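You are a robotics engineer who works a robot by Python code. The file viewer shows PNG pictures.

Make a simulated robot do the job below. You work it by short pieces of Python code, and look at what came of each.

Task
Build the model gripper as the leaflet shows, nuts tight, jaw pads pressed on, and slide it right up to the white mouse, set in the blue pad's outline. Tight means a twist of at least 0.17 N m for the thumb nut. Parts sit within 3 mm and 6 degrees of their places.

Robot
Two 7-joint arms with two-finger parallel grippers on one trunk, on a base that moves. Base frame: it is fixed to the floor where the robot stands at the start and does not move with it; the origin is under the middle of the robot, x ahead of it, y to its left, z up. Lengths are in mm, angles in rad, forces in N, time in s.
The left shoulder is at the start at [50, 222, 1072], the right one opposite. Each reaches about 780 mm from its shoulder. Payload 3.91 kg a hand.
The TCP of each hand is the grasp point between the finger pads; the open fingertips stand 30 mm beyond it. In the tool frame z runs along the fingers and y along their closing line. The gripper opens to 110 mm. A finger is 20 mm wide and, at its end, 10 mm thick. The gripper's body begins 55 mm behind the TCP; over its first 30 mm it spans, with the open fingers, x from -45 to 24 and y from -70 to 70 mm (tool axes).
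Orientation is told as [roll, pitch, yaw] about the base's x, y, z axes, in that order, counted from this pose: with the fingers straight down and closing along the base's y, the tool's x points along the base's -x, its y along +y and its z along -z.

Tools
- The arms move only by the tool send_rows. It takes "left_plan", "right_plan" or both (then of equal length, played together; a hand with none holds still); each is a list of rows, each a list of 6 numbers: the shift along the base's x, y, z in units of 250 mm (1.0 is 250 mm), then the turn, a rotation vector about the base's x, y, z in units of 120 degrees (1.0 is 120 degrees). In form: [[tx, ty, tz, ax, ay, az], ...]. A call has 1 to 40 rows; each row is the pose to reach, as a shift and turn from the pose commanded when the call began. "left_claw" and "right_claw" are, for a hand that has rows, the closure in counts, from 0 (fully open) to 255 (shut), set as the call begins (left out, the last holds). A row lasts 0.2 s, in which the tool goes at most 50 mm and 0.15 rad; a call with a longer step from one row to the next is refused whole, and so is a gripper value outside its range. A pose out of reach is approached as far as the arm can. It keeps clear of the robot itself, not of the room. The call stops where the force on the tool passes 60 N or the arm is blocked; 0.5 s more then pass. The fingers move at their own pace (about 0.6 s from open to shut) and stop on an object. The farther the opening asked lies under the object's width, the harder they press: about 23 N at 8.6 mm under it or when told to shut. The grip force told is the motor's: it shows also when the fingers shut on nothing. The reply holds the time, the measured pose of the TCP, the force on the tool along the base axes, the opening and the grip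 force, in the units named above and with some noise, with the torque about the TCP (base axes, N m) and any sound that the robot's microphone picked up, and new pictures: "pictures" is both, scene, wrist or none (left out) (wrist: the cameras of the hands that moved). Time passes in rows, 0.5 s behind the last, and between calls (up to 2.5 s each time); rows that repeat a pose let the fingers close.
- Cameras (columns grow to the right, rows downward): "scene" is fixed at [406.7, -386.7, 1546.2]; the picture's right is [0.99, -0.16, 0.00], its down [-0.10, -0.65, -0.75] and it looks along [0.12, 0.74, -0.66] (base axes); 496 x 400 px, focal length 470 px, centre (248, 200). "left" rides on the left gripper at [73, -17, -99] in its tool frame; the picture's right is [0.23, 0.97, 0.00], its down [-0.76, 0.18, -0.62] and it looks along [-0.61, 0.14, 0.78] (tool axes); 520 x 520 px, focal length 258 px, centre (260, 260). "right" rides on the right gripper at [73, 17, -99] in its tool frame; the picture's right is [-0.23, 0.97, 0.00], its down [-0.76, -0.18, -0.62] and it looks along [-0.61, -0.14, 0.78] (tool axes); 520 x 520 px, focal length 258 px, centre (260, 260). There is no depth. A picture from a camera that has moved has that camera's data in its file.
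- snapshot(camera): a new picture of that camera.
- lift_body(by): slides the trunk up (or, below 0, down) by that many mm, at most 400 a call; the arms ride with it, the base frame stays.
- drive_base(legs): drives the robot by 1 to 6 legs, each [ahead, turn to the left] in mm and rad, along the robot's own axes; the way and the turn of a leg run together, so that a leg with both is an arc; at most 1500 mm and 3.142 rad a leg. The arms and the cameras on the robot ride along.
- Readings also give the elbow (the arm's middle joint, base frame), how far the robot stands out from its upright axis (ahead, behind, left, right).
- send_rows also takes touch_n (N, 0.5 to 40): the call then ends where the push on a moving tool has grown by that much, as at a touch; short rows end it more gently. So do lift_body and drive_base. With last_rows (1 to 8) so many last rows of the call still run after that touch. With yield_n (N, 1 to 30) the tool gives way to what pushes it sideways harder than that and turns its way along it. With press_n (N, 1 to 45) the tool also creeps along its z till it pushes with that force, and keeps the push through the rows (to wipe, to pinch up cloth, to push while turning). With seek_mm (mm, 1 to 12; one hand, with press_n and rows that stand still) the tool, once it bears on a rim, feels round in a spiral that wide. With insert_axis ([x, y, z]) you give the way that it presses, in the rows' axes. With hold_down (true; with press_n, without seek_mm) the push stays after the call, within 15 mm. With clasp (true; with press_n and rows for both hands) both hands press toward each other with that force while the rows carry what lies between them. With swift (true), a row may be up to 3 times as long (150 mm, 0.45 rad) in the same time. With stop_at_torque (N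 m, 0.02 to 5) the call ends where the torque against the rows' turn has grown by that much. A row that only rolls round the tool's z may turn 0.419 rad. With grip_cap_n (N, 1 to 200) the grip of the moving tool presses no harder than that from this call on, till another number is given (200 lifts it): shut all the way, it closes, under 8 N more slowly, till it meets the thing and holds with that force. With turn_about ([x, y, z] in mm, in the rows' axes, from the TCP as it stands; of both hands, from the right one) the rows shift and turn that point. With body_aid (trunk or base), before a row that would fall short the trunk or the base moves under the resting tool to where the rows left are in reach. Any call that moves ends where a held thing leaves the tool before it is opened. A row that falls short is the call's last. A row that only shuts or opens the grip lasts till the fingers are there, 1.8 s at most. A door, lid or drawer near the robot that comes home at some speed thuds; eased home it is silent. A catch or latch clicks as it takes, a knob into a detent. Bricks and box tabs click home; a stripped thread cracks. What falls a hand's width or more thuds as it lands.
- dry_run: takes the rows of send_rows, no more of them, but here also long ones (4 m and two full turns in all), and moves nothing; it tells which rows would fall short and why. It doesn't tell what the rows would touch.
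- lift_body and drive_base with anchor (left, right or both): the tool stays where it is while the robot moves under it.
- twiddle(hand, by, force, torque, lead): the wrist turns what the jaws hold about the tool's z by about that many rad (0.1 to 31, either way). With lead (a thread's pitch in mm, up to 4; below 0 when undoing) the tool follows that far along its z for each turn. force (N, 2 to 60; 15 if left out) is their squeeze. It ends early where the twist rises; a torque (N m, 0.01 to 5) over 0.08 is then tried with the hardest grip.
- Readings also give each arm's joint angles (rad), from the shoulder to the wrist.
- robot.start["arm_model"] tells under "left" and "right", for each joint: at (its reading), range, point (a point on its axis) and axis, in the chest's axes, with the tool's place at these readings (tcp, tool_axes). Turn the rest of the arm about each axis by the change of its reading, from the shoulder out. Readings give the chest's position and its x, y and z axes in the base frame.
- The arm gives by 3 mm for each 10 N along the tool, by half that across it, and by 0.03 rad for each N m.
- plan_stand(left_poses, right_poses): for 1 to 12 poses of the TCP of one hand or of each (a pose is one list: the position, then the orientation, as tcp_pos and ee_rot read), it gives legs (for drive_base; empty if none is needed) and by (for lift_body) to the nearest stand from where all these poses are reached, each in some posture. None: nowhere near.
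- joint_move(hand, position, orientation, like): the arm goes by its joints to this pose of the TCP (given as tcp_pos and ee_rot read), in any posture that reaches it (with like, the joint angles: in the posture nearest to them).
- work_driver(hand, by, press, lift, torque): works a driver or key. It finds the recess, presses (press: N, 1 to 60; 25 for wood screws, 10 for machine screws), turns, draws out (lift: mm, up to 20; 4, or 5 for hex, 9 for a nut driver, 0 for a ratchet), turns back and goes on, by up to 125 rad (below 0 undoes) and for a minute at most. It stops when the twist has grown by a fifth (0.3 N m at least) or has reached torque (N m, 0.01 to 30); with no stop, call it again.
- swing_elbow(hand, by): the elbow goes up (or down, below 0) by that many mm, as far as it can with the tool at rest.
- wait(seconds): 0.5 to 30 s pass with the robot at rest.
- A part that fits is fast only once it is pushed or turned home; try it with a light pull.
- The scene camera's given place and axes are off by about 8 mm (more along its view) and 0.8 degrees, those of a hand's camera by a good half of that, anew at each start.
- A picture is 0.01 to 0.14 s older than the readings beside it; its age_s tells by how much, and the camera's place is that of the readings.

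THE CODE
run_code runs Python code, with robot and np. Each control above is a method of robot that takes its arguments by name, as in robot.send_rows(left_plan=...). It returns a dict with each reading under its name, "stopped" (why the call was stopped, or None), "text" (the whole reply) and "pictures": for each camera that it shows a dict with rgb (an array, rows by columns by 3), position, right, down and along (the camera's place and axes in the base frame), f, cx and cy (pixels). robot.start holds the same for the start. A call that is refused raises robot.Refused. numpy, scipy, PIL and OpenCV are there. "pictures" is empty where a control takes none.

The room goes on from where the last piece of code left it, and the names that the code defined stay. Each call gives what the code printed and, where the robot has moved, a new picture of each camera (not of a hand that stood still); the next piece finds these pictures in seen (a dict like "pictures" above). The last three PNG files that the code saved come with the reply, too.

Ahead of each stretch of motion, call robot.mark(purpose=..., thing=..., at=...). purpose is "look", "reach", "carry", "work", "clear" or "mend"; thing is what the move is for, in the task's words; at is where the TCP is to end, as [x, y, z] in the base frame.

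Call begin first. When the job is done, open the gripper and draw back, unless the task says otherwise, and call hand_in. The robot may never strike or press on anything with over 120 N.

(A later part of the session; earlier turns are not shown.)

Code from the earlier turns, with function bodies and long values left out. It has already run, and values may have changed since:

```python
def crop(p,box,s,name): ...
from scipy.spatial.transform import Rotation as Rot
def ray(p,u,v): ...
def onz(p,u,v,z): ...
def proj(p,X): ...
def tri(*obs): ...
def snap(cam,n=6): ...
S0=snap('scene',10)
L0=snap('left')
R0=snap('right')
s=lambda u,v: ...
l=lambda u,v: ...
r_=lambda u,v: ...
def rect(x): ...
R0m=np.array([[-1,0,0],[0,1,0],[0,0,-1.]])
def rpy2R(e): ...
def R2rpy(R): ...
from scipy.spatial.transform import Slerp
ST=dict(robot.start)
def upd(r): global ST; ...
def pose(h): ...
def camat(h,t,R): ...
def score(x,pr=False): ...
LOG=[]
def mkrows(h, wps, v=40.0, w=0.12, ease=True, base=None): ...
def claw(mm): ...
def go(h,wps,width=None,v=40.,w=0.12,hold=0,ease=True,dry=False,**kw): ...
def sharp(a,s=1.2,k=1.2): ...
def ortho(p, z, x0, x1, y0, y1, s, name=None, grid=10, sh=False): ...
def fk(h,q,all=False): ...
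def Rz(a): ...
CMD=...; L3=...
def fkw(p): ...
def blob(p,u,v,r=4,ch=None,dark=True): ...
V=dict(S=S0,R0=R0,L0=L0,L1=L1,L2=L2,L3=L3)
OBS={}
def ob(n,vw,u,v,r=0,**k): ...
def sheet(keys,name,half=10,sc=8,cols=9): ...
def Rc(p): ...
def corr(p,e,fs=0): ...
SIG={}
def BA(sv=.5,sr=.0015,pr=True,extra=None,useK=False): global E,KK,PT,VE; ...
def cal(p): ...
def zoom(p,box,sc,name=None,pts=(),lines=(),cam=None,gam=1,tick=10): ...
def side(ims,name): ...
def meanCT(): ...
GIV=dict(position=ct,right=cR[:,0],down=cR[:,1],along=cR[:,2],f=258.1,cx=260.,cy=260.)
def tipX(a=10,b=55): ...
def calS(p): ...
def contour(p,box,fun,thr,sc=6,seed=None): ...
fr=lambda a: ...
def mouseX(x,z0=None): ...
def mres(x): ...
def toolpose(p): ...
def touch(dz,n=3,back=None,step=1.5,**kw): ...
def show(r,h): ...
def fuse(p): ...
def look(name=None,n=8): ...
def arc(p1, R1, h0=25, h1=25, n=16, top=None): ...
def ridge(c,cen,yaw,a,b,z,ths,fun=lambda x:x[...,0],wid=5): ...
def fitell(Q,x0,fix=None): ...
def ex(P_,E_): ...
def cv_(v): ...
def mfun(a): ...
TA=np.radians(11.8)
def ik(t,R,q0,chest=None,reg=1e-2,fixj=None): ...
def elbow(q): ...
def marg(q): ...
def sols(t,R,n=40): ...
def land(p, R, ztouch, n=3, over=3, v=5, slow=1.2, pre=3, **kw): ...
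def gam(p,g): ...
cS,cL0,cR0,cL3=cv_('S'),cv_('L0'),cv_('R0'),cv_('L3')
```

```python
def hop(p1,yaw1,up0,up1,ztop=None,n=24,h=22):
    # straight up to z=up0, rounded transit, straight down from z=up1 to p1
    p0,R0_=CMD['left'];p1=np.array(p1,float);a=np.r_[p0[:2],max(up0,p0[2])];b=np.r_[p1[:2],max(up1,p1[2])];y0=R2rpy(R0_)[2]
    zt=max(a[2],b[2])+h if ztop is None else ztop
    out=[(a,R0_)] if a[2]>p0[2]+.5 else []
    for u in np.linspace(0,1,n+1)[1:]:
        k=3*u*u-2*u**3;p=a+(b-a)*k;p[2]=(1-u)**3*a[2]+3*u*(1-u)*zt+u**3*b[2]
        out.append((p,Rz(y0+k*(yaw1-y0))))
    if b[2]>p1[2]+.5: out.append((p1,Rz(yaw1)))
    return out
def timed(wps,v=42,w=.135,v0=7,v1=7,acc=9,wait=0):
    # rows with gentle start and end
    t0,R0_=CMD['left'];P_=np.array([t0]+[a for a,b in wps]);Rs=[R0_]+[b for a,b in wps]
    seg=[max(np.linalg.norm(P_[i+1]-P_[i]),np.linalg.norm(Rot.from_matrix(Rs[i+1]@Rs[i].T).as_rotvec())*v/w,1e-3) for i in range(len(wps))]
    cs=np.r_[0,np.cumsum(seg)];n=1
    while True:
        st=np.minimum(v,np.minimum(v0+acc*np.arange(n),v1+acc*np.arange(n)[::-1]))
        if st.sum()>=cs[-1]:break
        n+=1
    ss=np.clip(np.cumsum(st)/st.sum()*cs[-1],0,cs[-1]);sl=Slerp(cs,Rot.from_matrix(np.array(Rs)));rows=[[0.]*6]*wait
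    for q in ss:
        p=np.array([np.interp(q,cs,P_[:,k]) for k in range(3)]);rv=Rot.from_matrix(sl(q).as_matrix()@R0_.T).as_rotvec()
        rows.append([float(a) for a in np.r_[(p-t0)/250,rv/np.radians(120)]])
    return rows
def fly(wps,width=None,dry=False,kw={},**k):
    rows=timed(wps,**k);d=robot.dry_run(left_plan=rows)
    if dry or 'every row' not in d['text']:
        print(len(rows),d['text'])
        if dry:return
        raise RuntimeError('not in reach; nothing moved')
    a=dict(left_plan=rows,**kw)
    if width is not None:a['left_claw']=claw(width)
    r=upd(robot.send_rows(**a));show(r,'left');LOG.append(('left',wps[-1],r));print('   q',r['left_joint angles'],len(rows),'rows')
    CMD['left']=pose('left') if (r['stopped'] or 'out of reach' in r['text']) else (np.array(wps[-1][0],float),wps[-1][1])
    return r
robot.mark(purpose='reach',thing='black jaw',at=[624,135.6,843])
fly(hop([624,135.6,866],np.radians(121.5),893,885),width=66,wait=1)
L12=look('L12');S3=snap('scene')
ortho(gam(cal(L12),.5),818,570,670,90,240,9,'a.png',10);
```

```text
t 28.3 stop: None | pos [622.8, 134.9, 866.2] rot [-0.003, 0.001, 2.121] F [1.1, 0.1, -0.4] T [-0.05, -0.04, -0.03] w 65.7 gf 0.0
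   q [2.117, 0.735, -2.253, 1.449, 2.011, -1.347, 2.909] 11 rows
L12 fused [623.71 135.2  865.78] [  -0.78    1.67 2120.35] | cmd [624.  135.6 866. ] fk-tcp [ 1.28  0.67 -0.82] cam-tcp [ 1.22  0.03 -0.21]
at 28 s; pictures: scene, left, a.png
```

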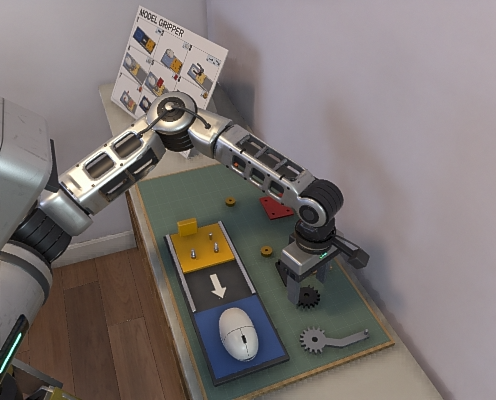

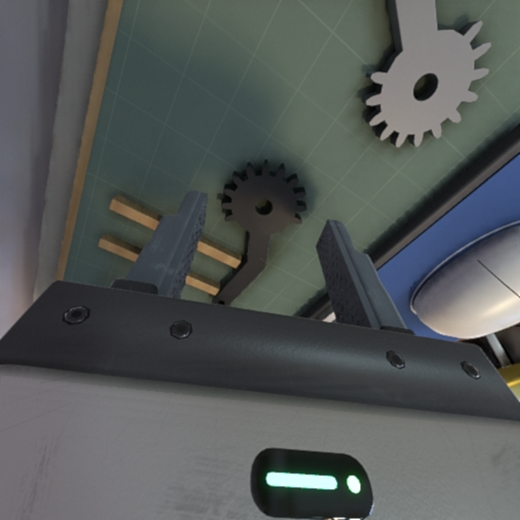

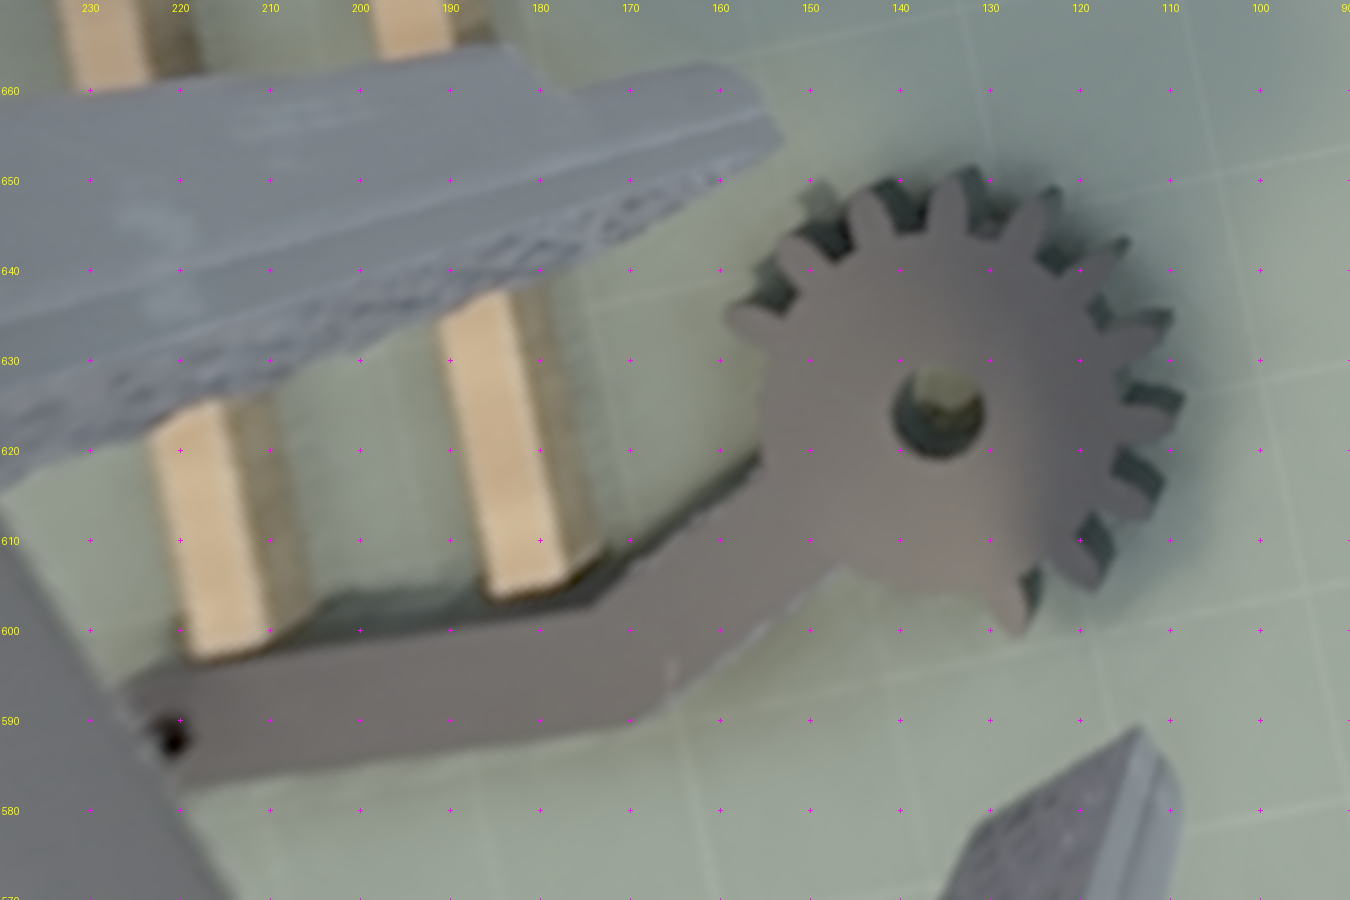

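```python
def rot2(a): return np.array([[np.cos(a),-np.sin(a)],[np.sin(a),np.cos(a)]])
def gearpoly(angs,rr,rt,wr,wp,wt,rp):
    out=[]
    for a in angs: out.append(np.array([[rr,-wr],[rp,-wp],[rt,-wt],[rt,wt],[rp,wp],[rr,wr]])@rot2(np.radians(a)).T)
    return np.concatenate(out)
circ=lambda r,c=(0,0),n=40:np.stack([c[0]+r*np.cos(np.linspace(0,2*np.pi,n+1)),c[1]+r*np.sin(np.linspace(0,2*np.pi,n+1))],1)
def jawmodel(kind):
    sgn=1 if kind=='black' else -1
    angs=np.arange(101.25,327,22.5) if kind=='black' else np.arange(22.5,271,22.5)
    g=gearpoly(angs,20.1,26.4,2.1,1.8,.7,24)
    arm=np.array([[20.2,2.3],[41.6,13],[92,13]])*[1,sgn];arm2=np.array([[14,14.8],[38.4,27],[92,27]])*[1,sgn]
    return [g,circ(5.2),arm,arm2]
def place(model,x,y,a,z): return [np.c_[m@rot2(a).T+[x,y],np.full(len(m),z)] for m in model]
def dens(model,ds=.5):
    Pp=[];N=[]
    for m in model:
        for a,b in zip(m[:-1],m[1:]):
            L=np.linalg.norm(b-a);k=max(1,int(round(L/ds)))
            for i in range(k):Pp.append(a+(b-a)*(i+.5)/k);N.append(np.array([b[1]-a[1],a[0]-b[0]])/L)
    return np.array(Pp),np.array(N)
from scipy.optimize import minimize
from scipy.ndimage import map_coordinates
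def efit(c,model,x0,z,g=.5,d=.45,freez=False,cap=25):
    Pp,N=dens(model);im=np.clip(np.asarray(c['rgb'],float)/255,0,1)**g*255
    def sc(x,d):
        zz=x[3] if freez else z
        A_,B_=[proj(c,q)-.5 for q in place([Pp+d*N,Pp-d*N],x[0],x[1],x[2]/30,zz)]
        df=np.stack([map_coordinates(im[...,k],A_.T[::-1],order=1,mode='nearest')-map_coordinates(im[...,k],B_.T[::-1],order=1,mode='nearest') for k in range(3)],1)
        return -np.mean(np.log1p((np.linalg.norm(df,axis=1)/cap)**2))
    x=np.array([x0[0],x0[1],x0[2]*30]+([z] if freez else []),float)
    for dd in (2.2*d,d):
        f=minimize(sc,x,args=(dd,),method='Nelder-Mead',options=dict(initial_simplex=np.vstack([x,x+np.eye(len(x))*dd]),xatol=.01,fatol=1e-5));x=f.x
    x[2]/=30;return x
def toolcam(p):
    # the camera in the hand's own frame: origin TCP, axes as the base's at yaw 0
    c=corr(GIV,E['L']);q=dict(p)
    for k in('position','right','down','along'):q[k]=R0m@c[k]
    return q
JB,JG=jawmodel('black'),jawmodel('grey')
xb=efit(cal(L12),JB,[624.2,135.7,np.radians(98)],818);xg=efit(cal(L12),JG[:2],[613.8,39.6,np.radians(12)],818)
print(xb[:2],np.degrees(xb[2]),xg[:2],np.degrees(xg[2]))
im1=zoom(L12,(190,140,330,310),5,lines=place(JB,*xb,818),cam=cal(L12),gam=.5);im2=zoom(L12,(355,0,505,160),5,lines=place(JG,*xg,818),cam=cal(L12),gam=.7);side([im1,im2],'a.png')
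yb=xb[2]+np.radians(22.5)
if abs(np.degrees(yb)-120.5)<1.5:
    fly([([xb[0],xb[1],843.2],Rz(yb))],v=5,v0=5,v1=3,kw=dict(touch_n=4))
    L13=look('L13')
    r=go('left',[CMD['left']],width=40,hold=2)
    L14=look('L14')
    hb=efit(toolcam(L14),JB,[0,0,np.radians(-22.5)],-25.2,freez=True);print(hb,np.degrees(hb[2]))
    zoom(L14,(170,140,370,320),6,'b.png',lines=place(JB,*hb),cam=toolcam(L14),gam=.5)
```

```text
[623.8  135.55] 99.60418337600282 [613.76  40.02] 12.464430625789351
at 28 s; pictures: a.png
```

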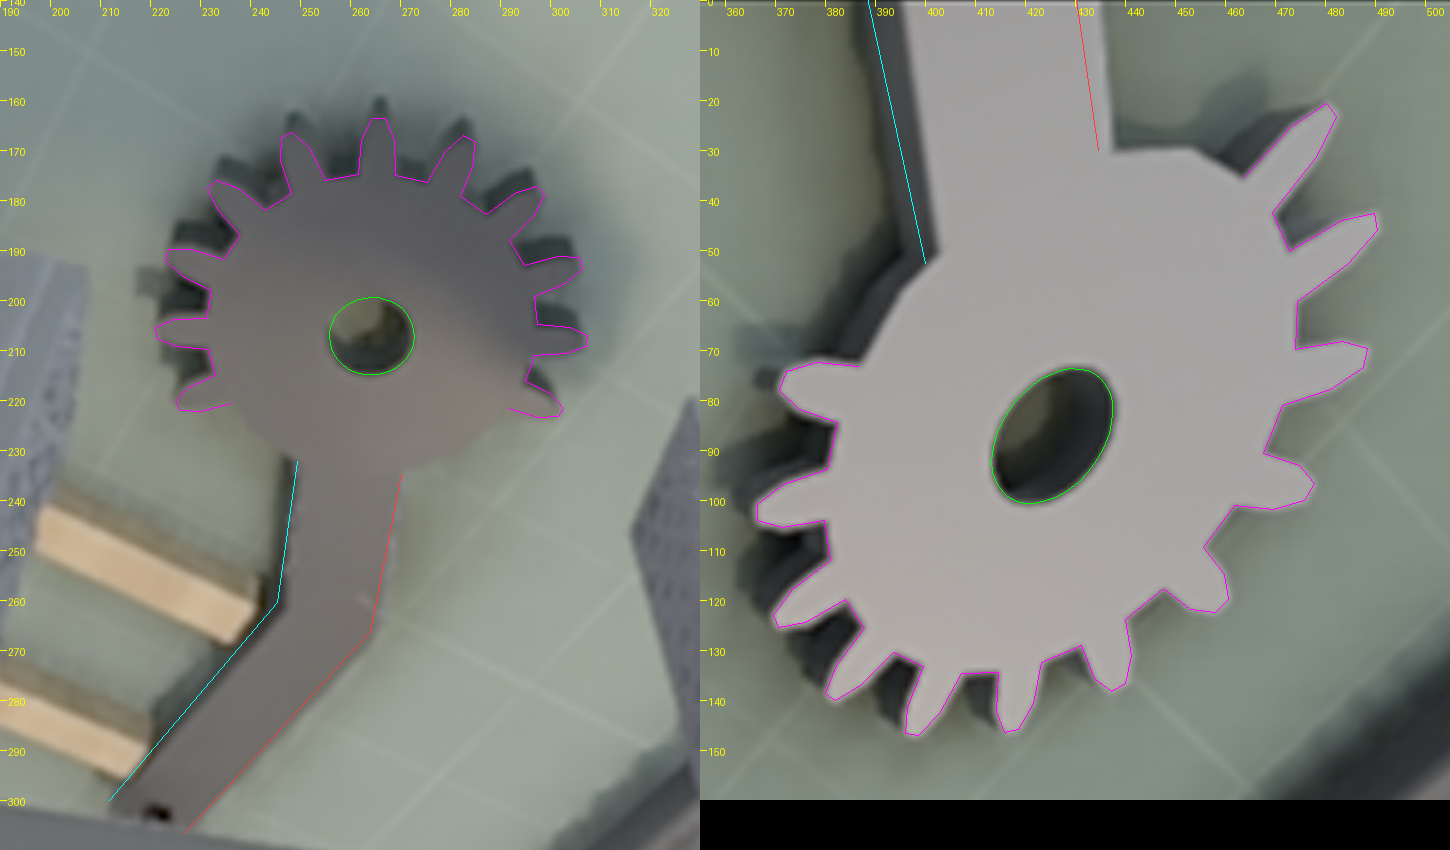

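```python
def jawmodel(kind):
    sgn=1 if kind=='black' else -1
    angs=np.arange(101.25,327,22.5) if kind=='black' else np.arange(22.5,271,22.5)
    g=gearpoly(angs,20.2,26.5,2.2,1.9,.75,24)
    arm=np.array([[20,3.4],[40.9,16.1],[92,16.1]])*[1,sgn];arm2=np.array([[13,15.4],[36.8,30],[92,30]])*[1,sgn]
    return [g,circ(5.15),arm,arm2]
JB,JG=jawmodel('black'),jawmodel('grey')
xb=efit(cal(L12),JB,[624.2,135.7,np.radians(98)],818,d=.3);print(xb[:2],np.degrees(xb[2]))
yb=np.radians(120.6)
fly([([624.1,135.7,843.2],Rz(yb))],v=5,v0=5,v1=3,kw=dict(touch_n=4))
L13=look('L13')
if not ST['stopped']:
    r=go('left',[CMD['left']],width=40,hold=2)
    L14=look('L14')
    hb=efit(toolcam(L14),JB,[0,0,np.radians(-22.5)],-25.2,d=.3);print(hb,np.degrees(hb[2]))
    zoom(L14,(170,140,370,320),6,'b.png',lines=place(JB,*hb,-25.2),cam=toolcam(L14),gam=.5)
```

```text
[624.14 135.89] 97.94632391030014
t 29.7 stop: None | pos [623.4, 134.3, 843.1] rot [0.0, 0.001, 2.102] F [0.6, 0.0, -0.5] T [0.0, -0.04, 0.02] w 65.7 gf 0.1
   q [2.073, 0.74, -2.257, 1.461, 1.983, -1.302, 2.901] 5 rows
L13 fused [623.72 135.36 842.49] [  -0.69    1.55 2101.97] | cmd [624.1 135.7 843.2] fk-tcp [ 0.83  1.43 -0.54] cam-tcp [-0.16  1.54 -1.34]
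t 30.6 stop: None | pos [623.5, 134.3, 843.0] rot [0.0, 0.001, 2.102] F [-0.6, -0.8, -0.5] T [0.05, -0.02, -0.02] w 51.5 gf 23.0
   extra {'left_mean force': [0.33, 0.12, -0.17], 'right_mean force': [-0.01, -0.01, 0.18]}
L14 fused [623.75 135.48 842.24] [  -1.24    0.89 2101.7 ] | cmd [624.1 135.7 843.2] fk-tcp [ 0.74  1.73 -0.89] cam-tcp [-0.26  1.51 -1.3 ]
[ 0.55  0.13 -0.39] -22.576358338484887
at 31 s; pictures: scene, left, b.png
```

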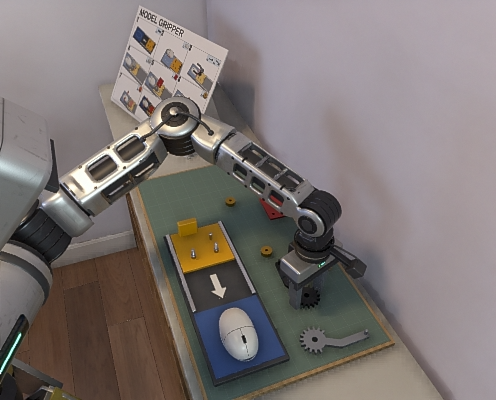

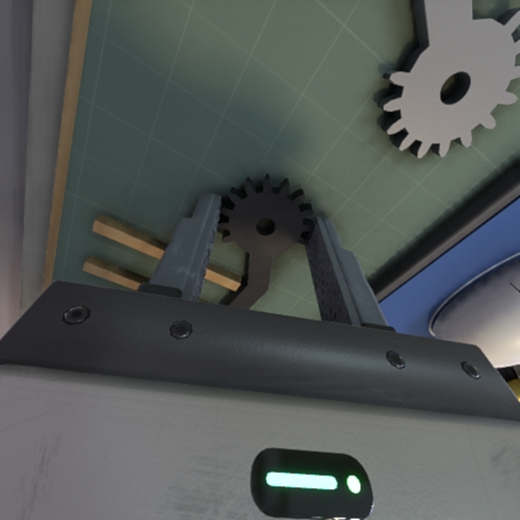

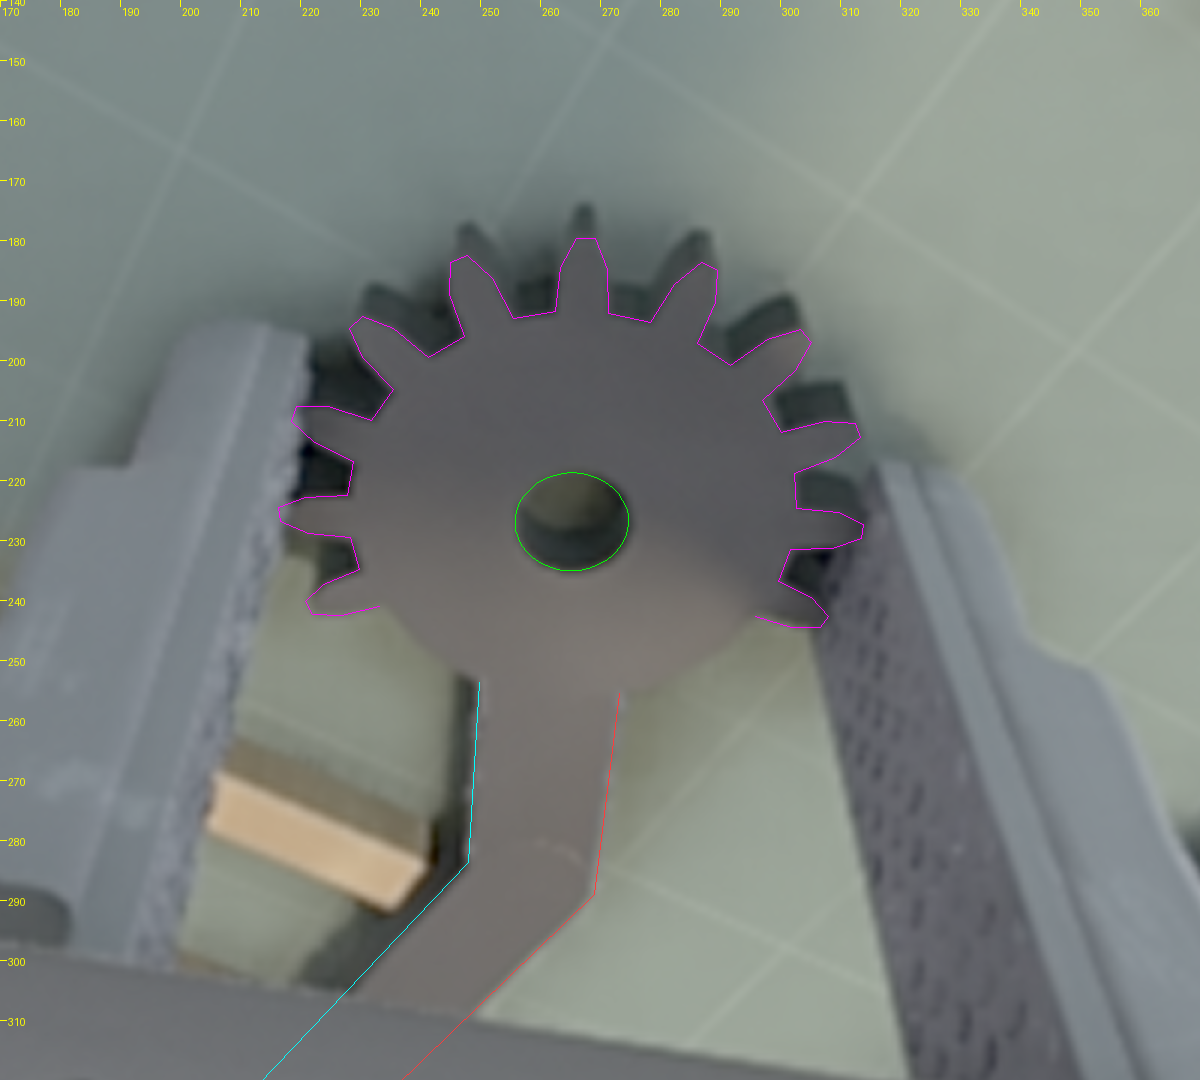

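```python
FD=TA-np.pi/2
robot.mark(purpose='carry',thing='black jaw',at=[463.5,263.5,861])
ypb=FD+np.radians(22.55)
fly(hop([489,243,893],ypb,858,893,ztop=905),v0=5)
L15=look('L15')
hb2=efit(toolcam(L15),JB,hb,-25.2,d=.3);print(hb2,np.degrees(hb2[2]))
zoom(L15,(130,40,370,320),5,'a.png',lines=place(JB,*hb2,-25.2),cam=toolcam(L15),gam=.8)
```

```text
t 36.6 stop: None | pos [489.9, 241.6, 892.9] rot [0.002, -0.002, -0.969] F [0.3, 0.3, -0.6] T [-0.01, 0.03, 0.03] w 51.5 gf 22.6
   q [2.182, 1.389, -1.948, 2.054, 1.77, -1.719, -0.045] 28 rows
L15 fused [489.02 242.92 893.46] [   1.23   -1.81 -967.84] | cmd [489. 243. 893.] fk-tcp [-1.47  1.71  1.29] cam-tcp [-0.82  2.03 -0.02]
[ 0.42  0.23 -0.4 ] -22.668337072772523
at 37 s; pictures: scene, left, a.png
```

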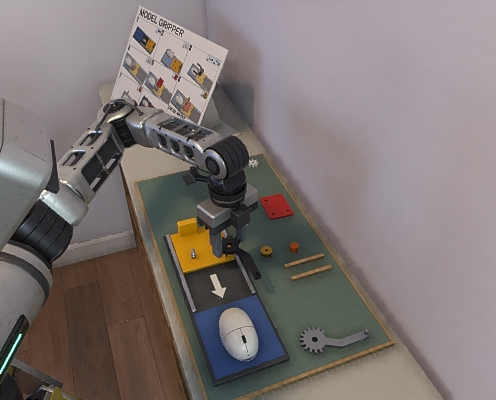

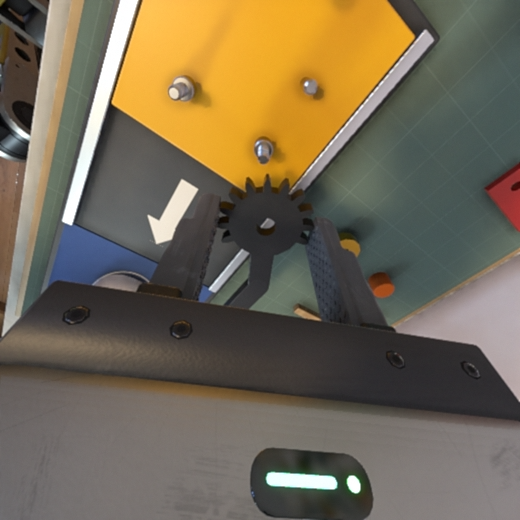

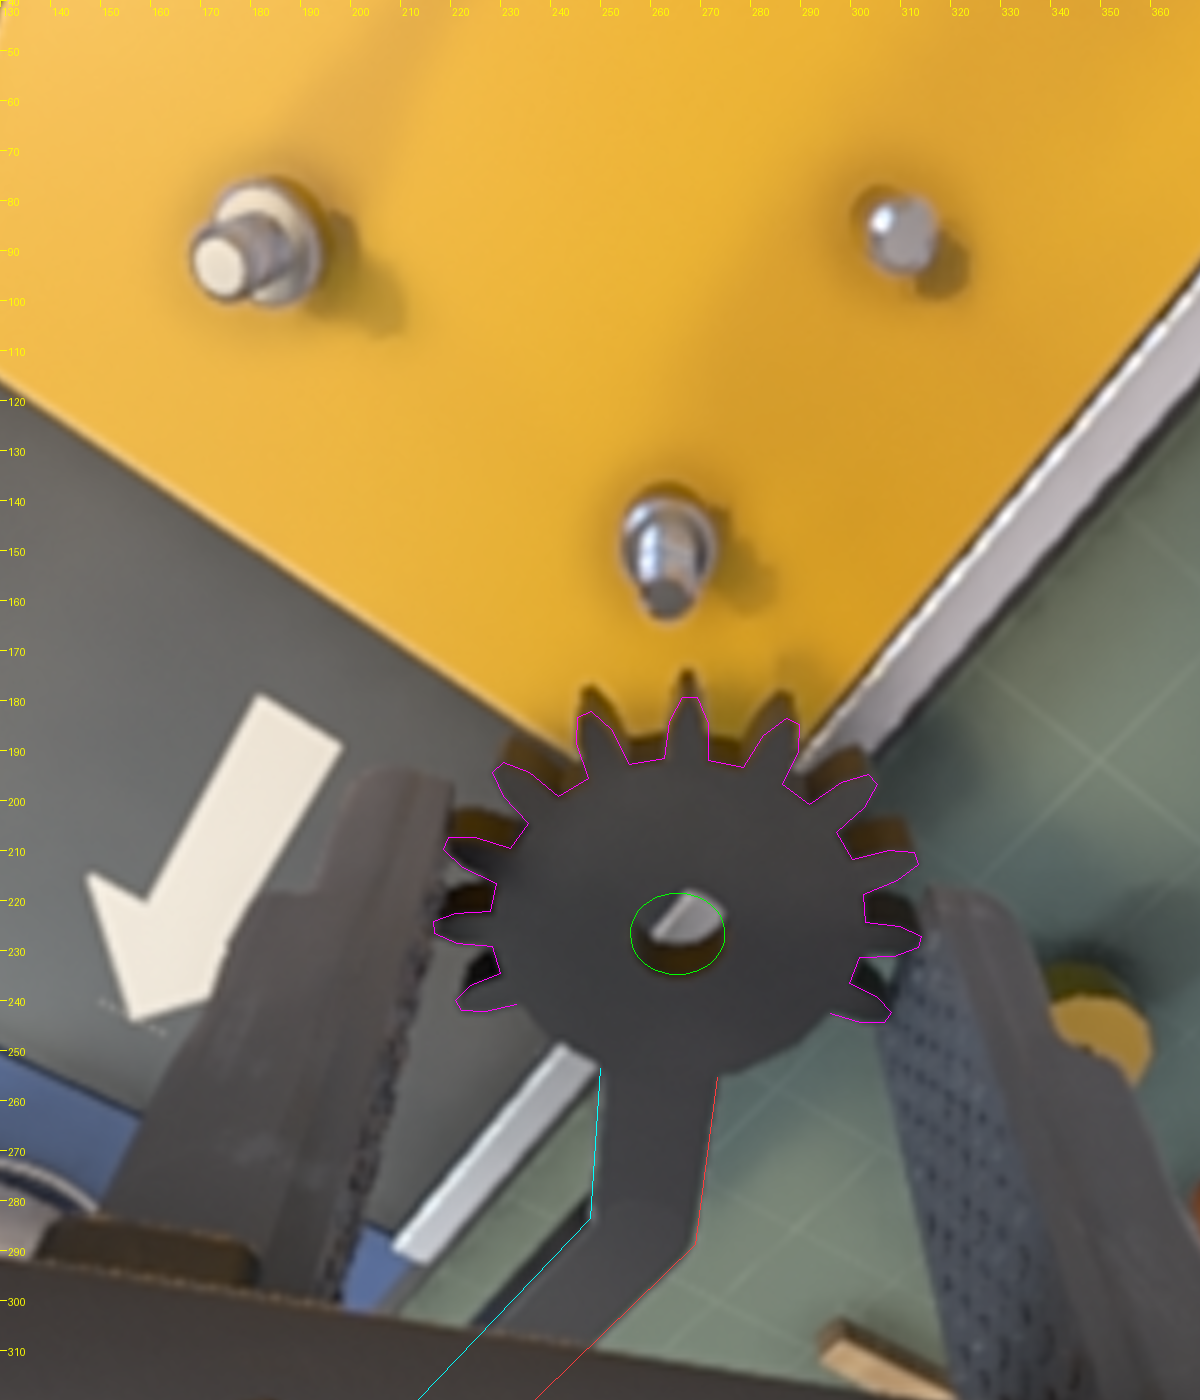

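```python
ob('postN','L15',174,92.7);ob('postF','L15',263.3,159.6);ob('pin','L15',311,87.3)
for n,v,u in(('postN','S',(192.7,249.8)),('postN','L0',(186,244)),('postN','R0',(398.3,193)),('postF','S',(216,243.3)),('postF','L0',(190.5,266)),('pin','S',(210.5,233.5)),('pin','L0',(211.8,265)),('pin','R0',(422.6,207.3))):
    ob(n,v,*u);SIG[(n,v)]=.6
for v in('L12','L13'):
    c=cal(V[v]);x=efit(c,JG[:2],xg,818,d=.3);OBS[('greyH',v)]=tuple(proj(c,np.r_[x[:2],818]));x=efit(c,JB,xb,818,d=.3);OBS[('blackH',v)]=tuple(proj(c,np.r_[x[:2],818]))
ob('yelFN','L15',110.8,103.7)
BA(sv=.4,sr=.0012,extra=ex,pr=2)
print('cam in tool',corr(GIV,E['L'])['position'])
c=cal(L15)
for z in (852,854):
    Q=[onz(c,*OBS[(n,'L15')],zz) for n,zz in(('postN',z),('postF',z),('pin',z-6))];print(Q,np.linalg.norm((Q[1]-Q[0])[:2]),np.linalg.norm((Q[1]-Q[2])[:2]),np.degrees(np.arctan2(*(Q[1]-Q[0])[1::-1])))
ims=[]
for n in('postN','postF','pin'):
    u,v=OBS[(n,'L15')];X=onz(c,u,v,PT[n][2]);ln=place([circ(2.2)],X[0],X[1],0,X[2])+place([circ(4.8 if n!='pin' else 2.5)],X[0],X[1],0,830)+place([circ(4.8 if n!='pin' else 2.5)],X[0],X[1],0,837)
    ims.append(zoom(L15,(u-20,v-28,u+28,v+20),10,lines=ln,cam=c))
side(ims,'a.png');sheet([('yelFN','L15')],'b.png',cols=1)
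```

```text
cost 23.35333419302737 n 89 rms 0.21174984200095848 K [-0.  0.]
S [ 12.03   2.81 -10.31] [-0.12  0.37 -0.31]
R [-1.06 -2.45 -4.18] [0.4  0.33 0.04]
L [-2.51 -0.5   3.54] [-0.02 -0.38 -0.01]
L sd [0.34 0.36 0.61] [0.09 0.07 0.08]
L0 [-0.01  0.05  0.27] [-0.03  0.01 -0.01]
L1 [-0.23 -0.28 -0.14] [ 0.1  -0.04  0.01]
L2 [0.1  0.14 0.1 ] [-0.04  0.01  0.  ]
L3 [ 0.02 -0.08 -0.11] [ 0. -0.  0.]
L4 [0.22 0.02 0.07] [-0.02 -0.   -0.02]
L5 [ 0.11  0.17 -0.05] [-0.01  0.01  0.01]
L6 [ 0.14 -0.09  0.15] [-0.01 -0.01 -0.01]
L7 [-0.15 -0.09 -0.05] [ 0.01 -0.    0.  ]
L8 [ 0.03  0.16 -0.12] [-0.01 -0.02  0.02]
L12 [-0.06 -0.17 -0.  ] [0.01 0.01 0.  ]
L13 [0.12 0.07 0.08] [-0.   -0.01 -0.01]
L15 [-0.31  0.15 -0.2 ] [ 0.02 -0.   -0.  ]
blackH [624.15 135.67 817.97] [0.36 0.43 0.75]
blueFF [555.26  15.26 823.11] [0.51 0.43 0.9 ]
blueFN [433.4  -10.47 823.05] [0.55 0.49 0.86]
greyH [613.98  39.69 818.02] [0.4  0.4  0.73]
leafBR [424.58 636.05 802.96] [0.58 0.63 1.12]
matFL [293.52 544.17 809.15] [1.   1.03 3.58]
matFR [623.73 615.22 808.75] [1.86 1.33 2.5 ]
nutA [514.71 425.04 824.15] [0.37 0.3  0.77]
nutB [568.68 256.88 824.19] [0.46 0.43 0.76]
padA [543.12 561.33 824.78] [0.64 0.48 0.92]
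padB [628.64 260.05 824.9 ] [0.61 0.53 0.91]
pin [456.99 299.49 847.86] [0.54 0.45 1.43]
pinion [593.7  571.69 818.12] [0.66 0.47 0.96]
postF [464.8  263.06 853.77] [0.59 0.48 1.57]
postN [416.64 253.28 853.85] [0.42 0.43 1.1 ]
redH1 [598.79 421.33 815.14] [0.85 0.41 1.07]
redH2 [606.82 373.49 815.13] [1.06 0.76 1.21]
redH3 [642.85 379.52 815.18] [1.29 0.74 1.38]
yelBF [476.54 348.53 828.91] [0.7  0.67 1.51]
yelBN [371.73 326.59 829.94] [0.71 0.68 1.37]
yelFN [394.19 218.06 830.82] [0.44 0.44 0.91]
bad [(('matFR', 'S'), array([-1.21,  0.35]))]
cam in tool [ 70.96 -18.73 -96.12]
[array([416.77, 252.52, 852.  ]), array([465.68, 262.46, 852.  ]), array([457.73, 299.45, 846.  ])] 49.91058308647143 37.83078339756555 11.481388499236507
[array([417.  , 253.08, 854.  ]), array([465.2 , 262.87, 854.  ]), array([457.39, 299.33, 848.  ])] 49.18425109193194 37.28223650755075 11.481388499236513
at 37 s; pictures: a.png, b.png
```

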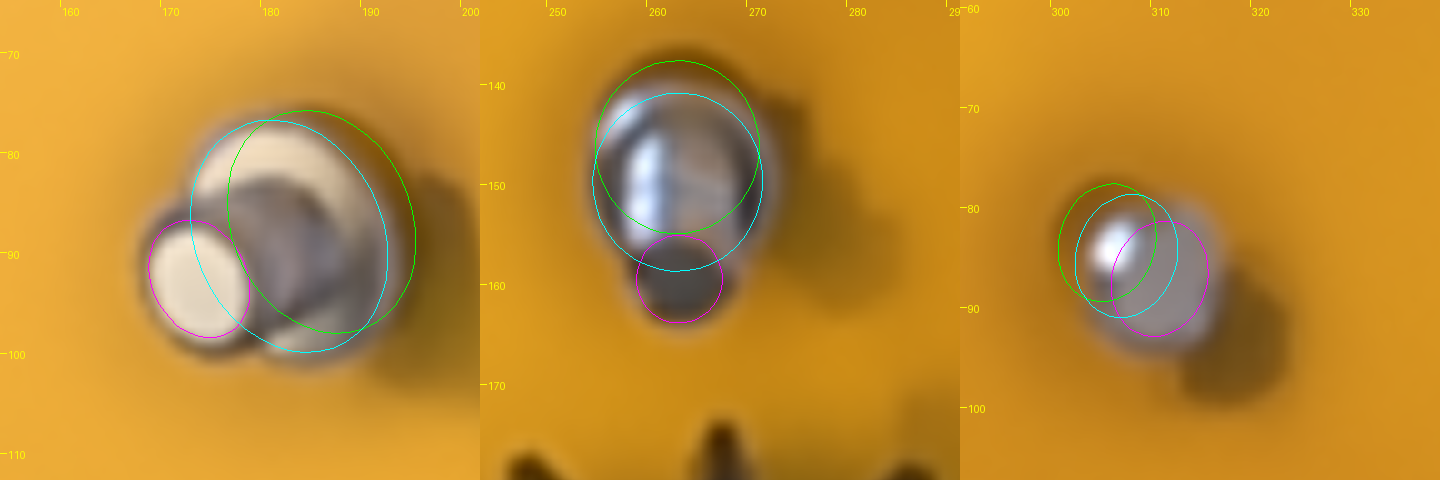

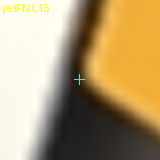

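```python
def tcpfor(xy,inh,ang):
    yaw=ang-inh[2];return np.array(xy)-rot2(yaw)@np.array(inh[:2]),yaw
hb2=efit(toolcam(L15),JB,hb,-24.8,d=.3)
TA=np.radians(11.7);FD=TA-np.pi/2
pt,yw=tcpfor([464.9,263.1],hb2,FD);print(hb2,pt,yw)
fly([(np.r_[pt,889],Rz(yw))],v0=8,v1=6)
r=land(pt,Rz(yw),861.5,n=6,pre=9,over=3,slow=1.5)
L16=look('L16')
hb3=efit(toolcam(L16),JB,hb,-24.8,d=.3);print(hb3,np.degrees(hb3[2]))
zoom(L16,(130,80,400,320),5,'a.png',lines=place(JB,*hb3,-24.8),cam=toolcam(L16),gam=.8);
```

```text
[ 0.14  0.03 -0.39] [464.8 263.2] -0.9719563183218483
t 37.8 stop: None | pos [464.7, 263.2, 889.2] rot [0.001, -0.002, -0.967] F [-0.6, 0.4, 0.1] T [0.0, 0.02, -0.01] w 51.5 gf 23.4
   q [2.196, 1.511, -1.923, 2.136, 1.747, -1.777, -0.068] 4 rows
t 40.7 stop: stopped in row 12 (left hand): the force on the tool changed by as much as was asked; the commanded pose now lies on the row's line, as far along as the tool got | pos [464.0, 262.0, 863.3] rot [0.001, -0.002, -0.976] F [-0.3, -0.2, 0.5] T [0.01, 0.03, 0.02] w 51.5 gf 23.4
L16 fused [463.81 262.86 863.91] [   0.89   -0.96 -975.35] | cmd [464.8  263.2  863.97] fk-tcp [0.24 1.55 1.12] cam-tcp [-1.06  0.65  0.43]
[ 0.06 -0.01 -0.4 ] -22.646215686396975
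at 41 s; pictures: scene, left, a.png
```

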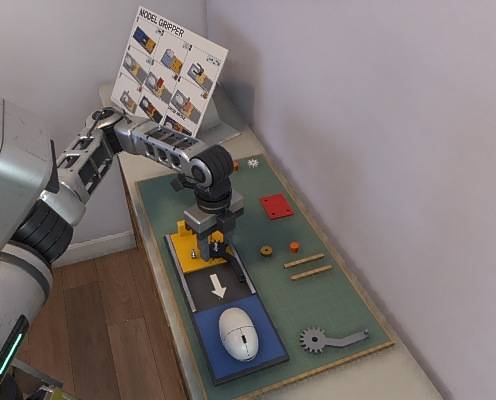

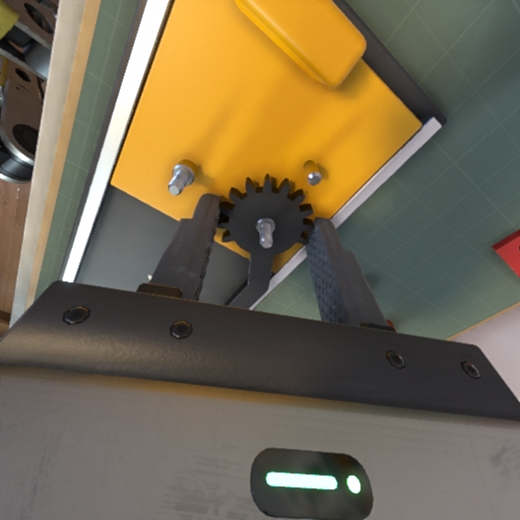

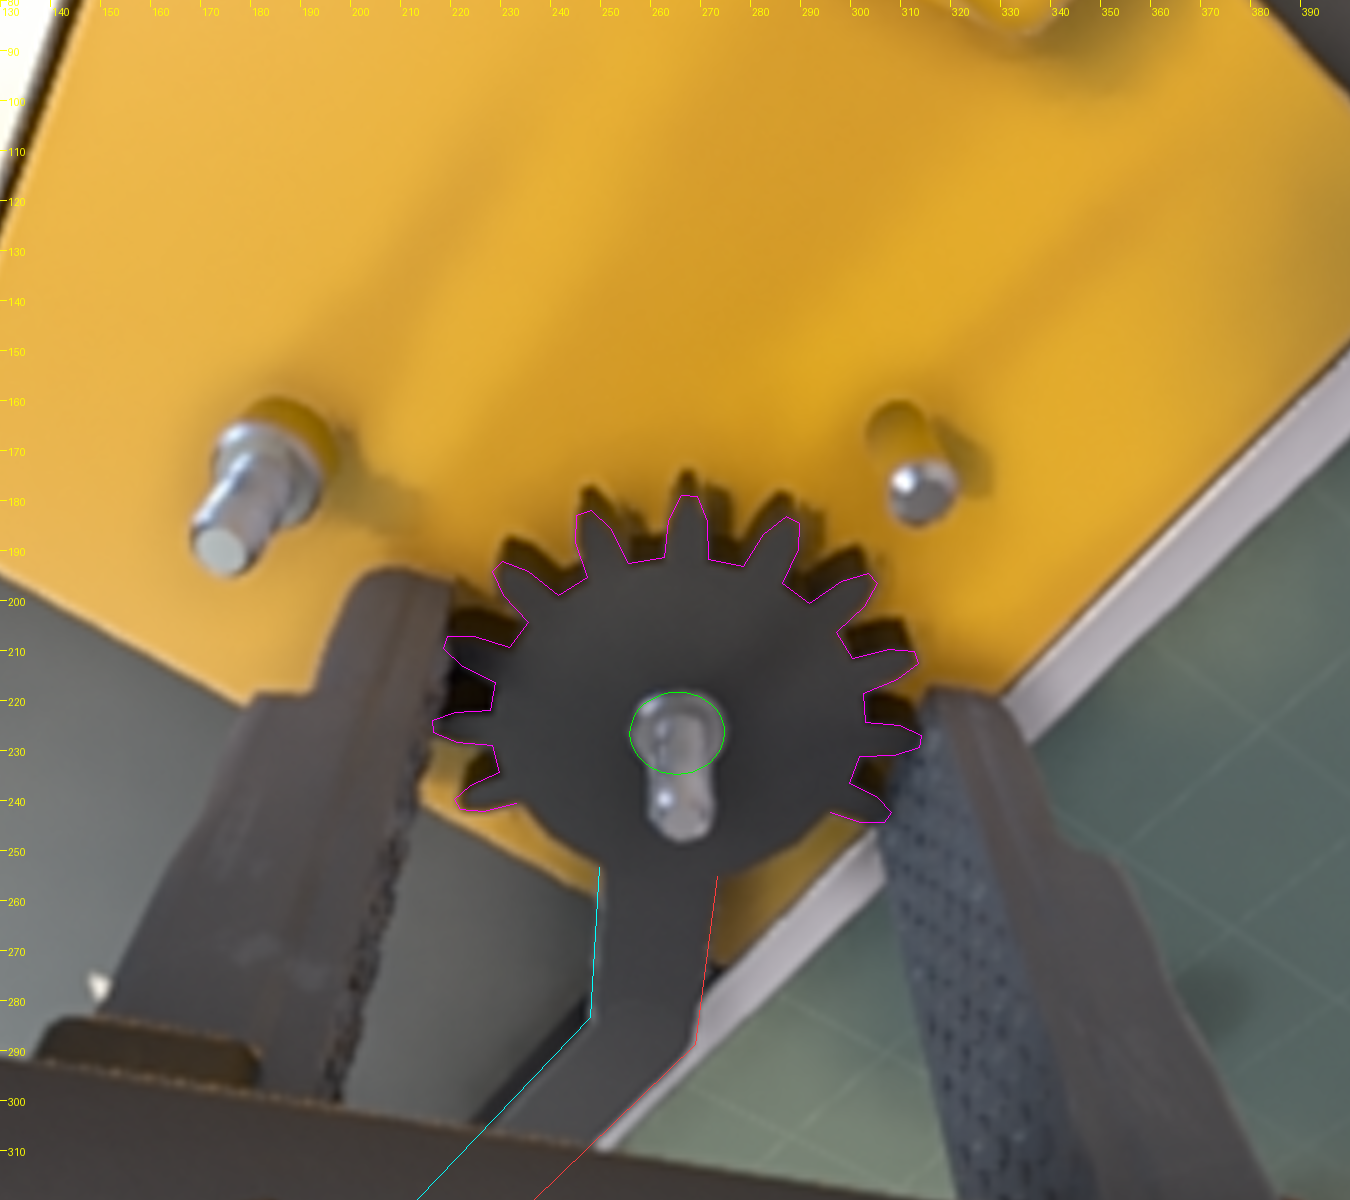

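```python
ob('postN','L16',174.3,190.2);ob('pin','L16',314.3,179.6);ob('postF','L16',266.4,243.3);ob('yelFN','L16',110,183)
sheet([(n,'L16') for n in('postN','pin','postF','yelFN')],'b.png',cols=4,sc=12)
BA(sv=.4,sr=.0012,extra=ex,pr=0)
for n in('postN','postF','pin','yelFN'):print(n,PT[n])
print([ (v,Rc(V[v])@VE[v][:3]) for v in('L15','L16')])
c=cv_('L16');ims=[]
for n in('postN','postF','pin'):
    u,v=OBS[(n,'L16')];X=onz(c,u,v,PT[n][2]);rr_=5 if n!='pin' else 3;ln=place([circ(2.2)],X[0],X[1],0,X[2])+place([circ(rr_)],X[0],X[1],0,830.5)+place([circ(rr_)],X[0],X[1],0,833.5)+place([circ(rr_)],X[0],X[1],0,839)
    ims.append(zoom(L16,(u-20,v-36,u+28,v+12),10,lines=ln,cam=c))
side(ims,'a.png')
```

```text
postN [416.63 253.36 855.28]
postF [464.54 263.01 854.14]
pin [456.55 299.13 848.56]
yelFN [393.81 218.04 830.75]
[('L15', array([-0.5 , -0.09, -0.27])), ('L16', array([ 0.25,  0.27, -0.01]))]
at 41 s; pictures: b.png, a.png
```

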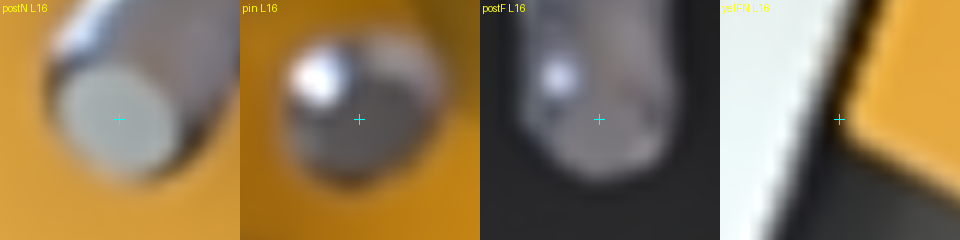

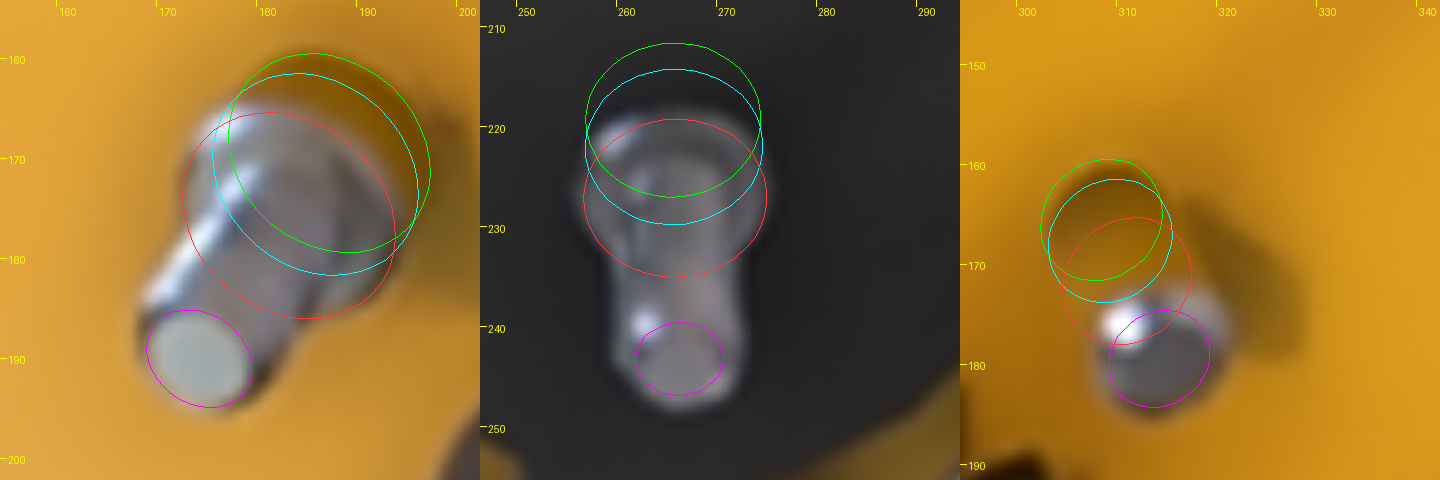

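```python
r=go('left',[(np.r_[pt,861.5],Rz(yw+.003))],v=1.3,ease=False,hold=1)
L17=look('L17')
hb3=efit(toolcam(L17),JB,hb,-24.8,d=.3);print(hb3,np.degrees(hb3[2]))
side([zoom(p,(200,160,330,320),6,lines=place(JB,*hb3,-24.8),cam=toolcam(p),gam=.7) for p in (L16,L17)],'a.png')
```

```text
t 41.4 stop: None | pos [464.0, 262.1, 863.3] rot [-0.002, 0.0, -0.969] F [1.0, 1.2, 7.9] T [-0.05, 0.18, -0.05] w 51.5 gf 22.5
L17 fused [464.11 262.73 863.93] [  -1.9     0.15 -969.39] | cmd [464.8 263.2 861.5] fk-tcp [-0.02  1.39  1.08] cam-tcp [0.42 0.05 0.56]
[ 0.04  0.02 -0.4 ] -22.654482045564844
at 41 s; pictures: scene, a.png
```

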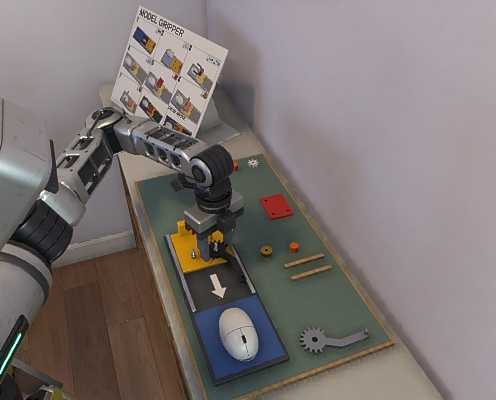

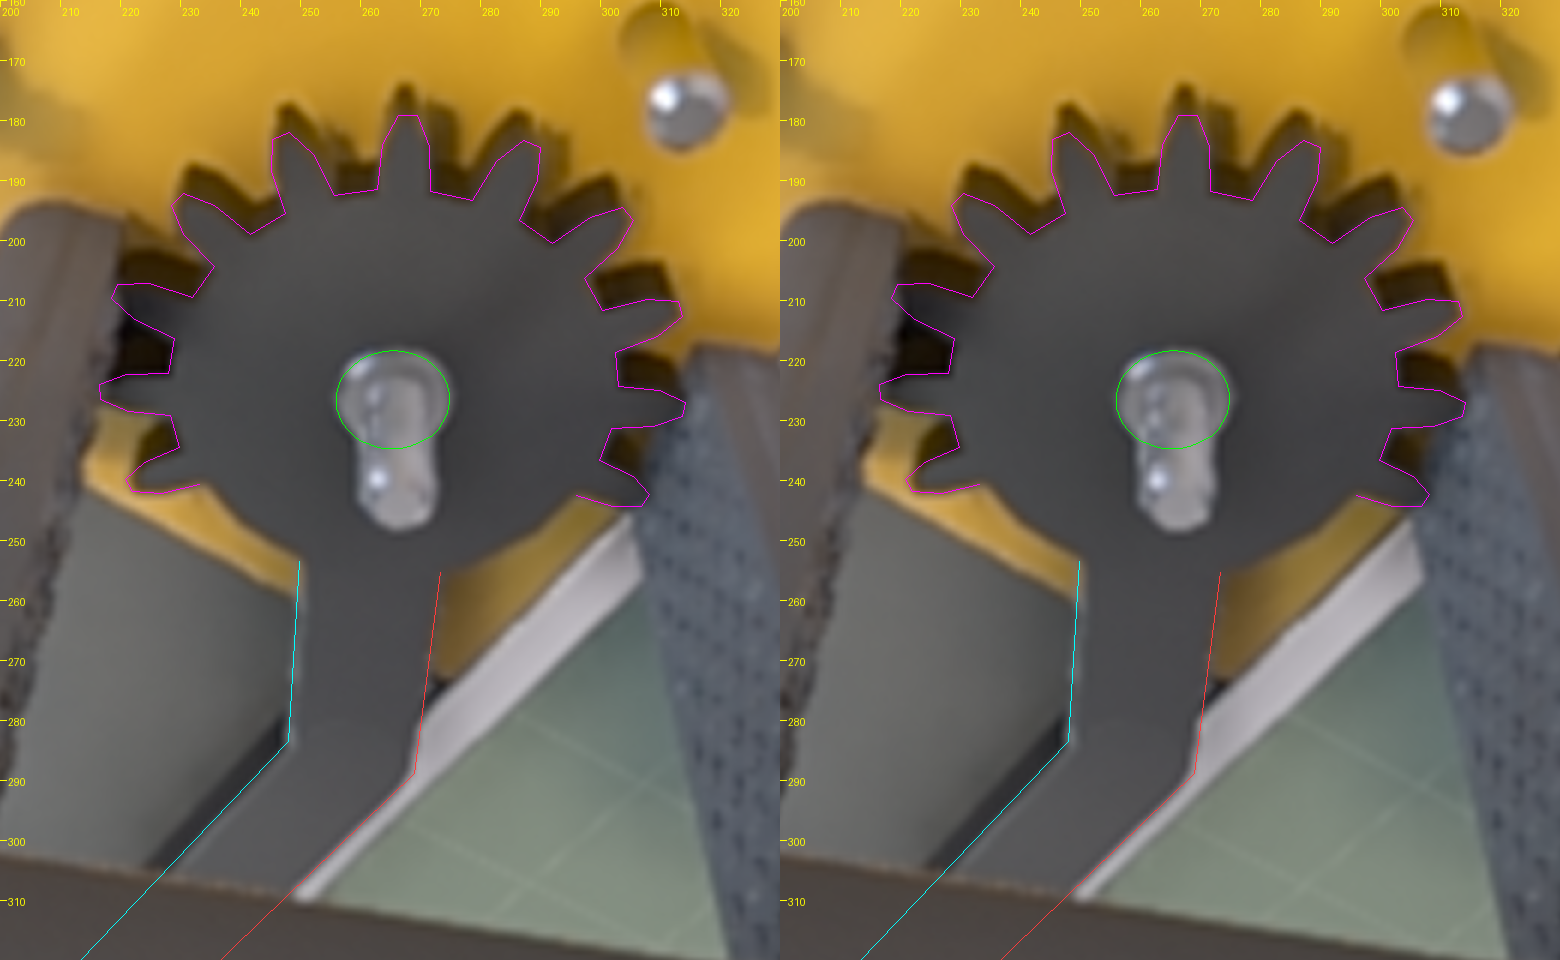

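```python
yg=np.radians(12.4+33.75-90)
robot.mark(purpose='reach',thing='grey jaw',at=[613.9,39.8,843])
wp=hop([613.9,39.8,862],yg,892,880,ztop=908)
def release_fly(wp,width,dz0=0,**k):
    # first row only takes the push off while the fingers open
    rows=timed(wp,**k);rows=[[0,0,dz0/250,0,0,0]]*2+rows
    d=robot.dry_run(left_plan=rows)
    if 'every row' not in d['text']: raise RuntimeError(d['text'])
    r=upd(robot.send_rows(left_plan=rows,left_claw=claw(width)));show(r,'left');print('   q',r['left_joint angles'],len(rows),'rows')
    CMD['left']=pose('left') if (r['stopped'] or 'out of reach' in r['text']) else (np.array(wp[-1][0],float),wp[-1][1]);return r
release_fly(wp,60,dz0=2)
L18=look('L18');S4=snap('scene')
xg=efit(cal(L18),JG,[613.9,39.8,np.radians(12.4)],818,d=.3);print(xg,np.degrees(xg[2]))
zoom(L18,(170,120,370,320),5,'a.png',lines=place(JG,*xg,818),cam=cal(L18),gam=.8)
xs=efit(calS(S4),JB,[464.4,263,FD],839,d=1);print(xs,np.degrees(xs[2]))
zoom(S4,(160,210,290,380),6,'b.png',lines=place(JB,464.4,263,FD,839),cam=calS(S4),gam=.8);
```

```text
t 44.6 stop: None | pos [614.4, 38.8, 860.8] rot [0.005, 0.0, -0.771] F [0.4, 0.9, 1.3] T [0.03, 0.01, 0.02] w 60.5 gf 0.0
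   q [1.881, 0.578, -1.899, 1.381, 1.854, -1.475, 0.236] 14 rows
L18 fused [613.29  39.47 861.23] [   3.63    1.16 -771.27] | cmd [613.9  39.8 862. ] fk-tcp [-1.45  1.24  1.02] cam-tcp [-1.68  0.44 -0.07]
[614.49  38.48   0.22] 12.515989713833452
[463.84 262.44  -1.36] -77.85681857475494
at 45 s; pictures: scene, left, a.png, b.png
```

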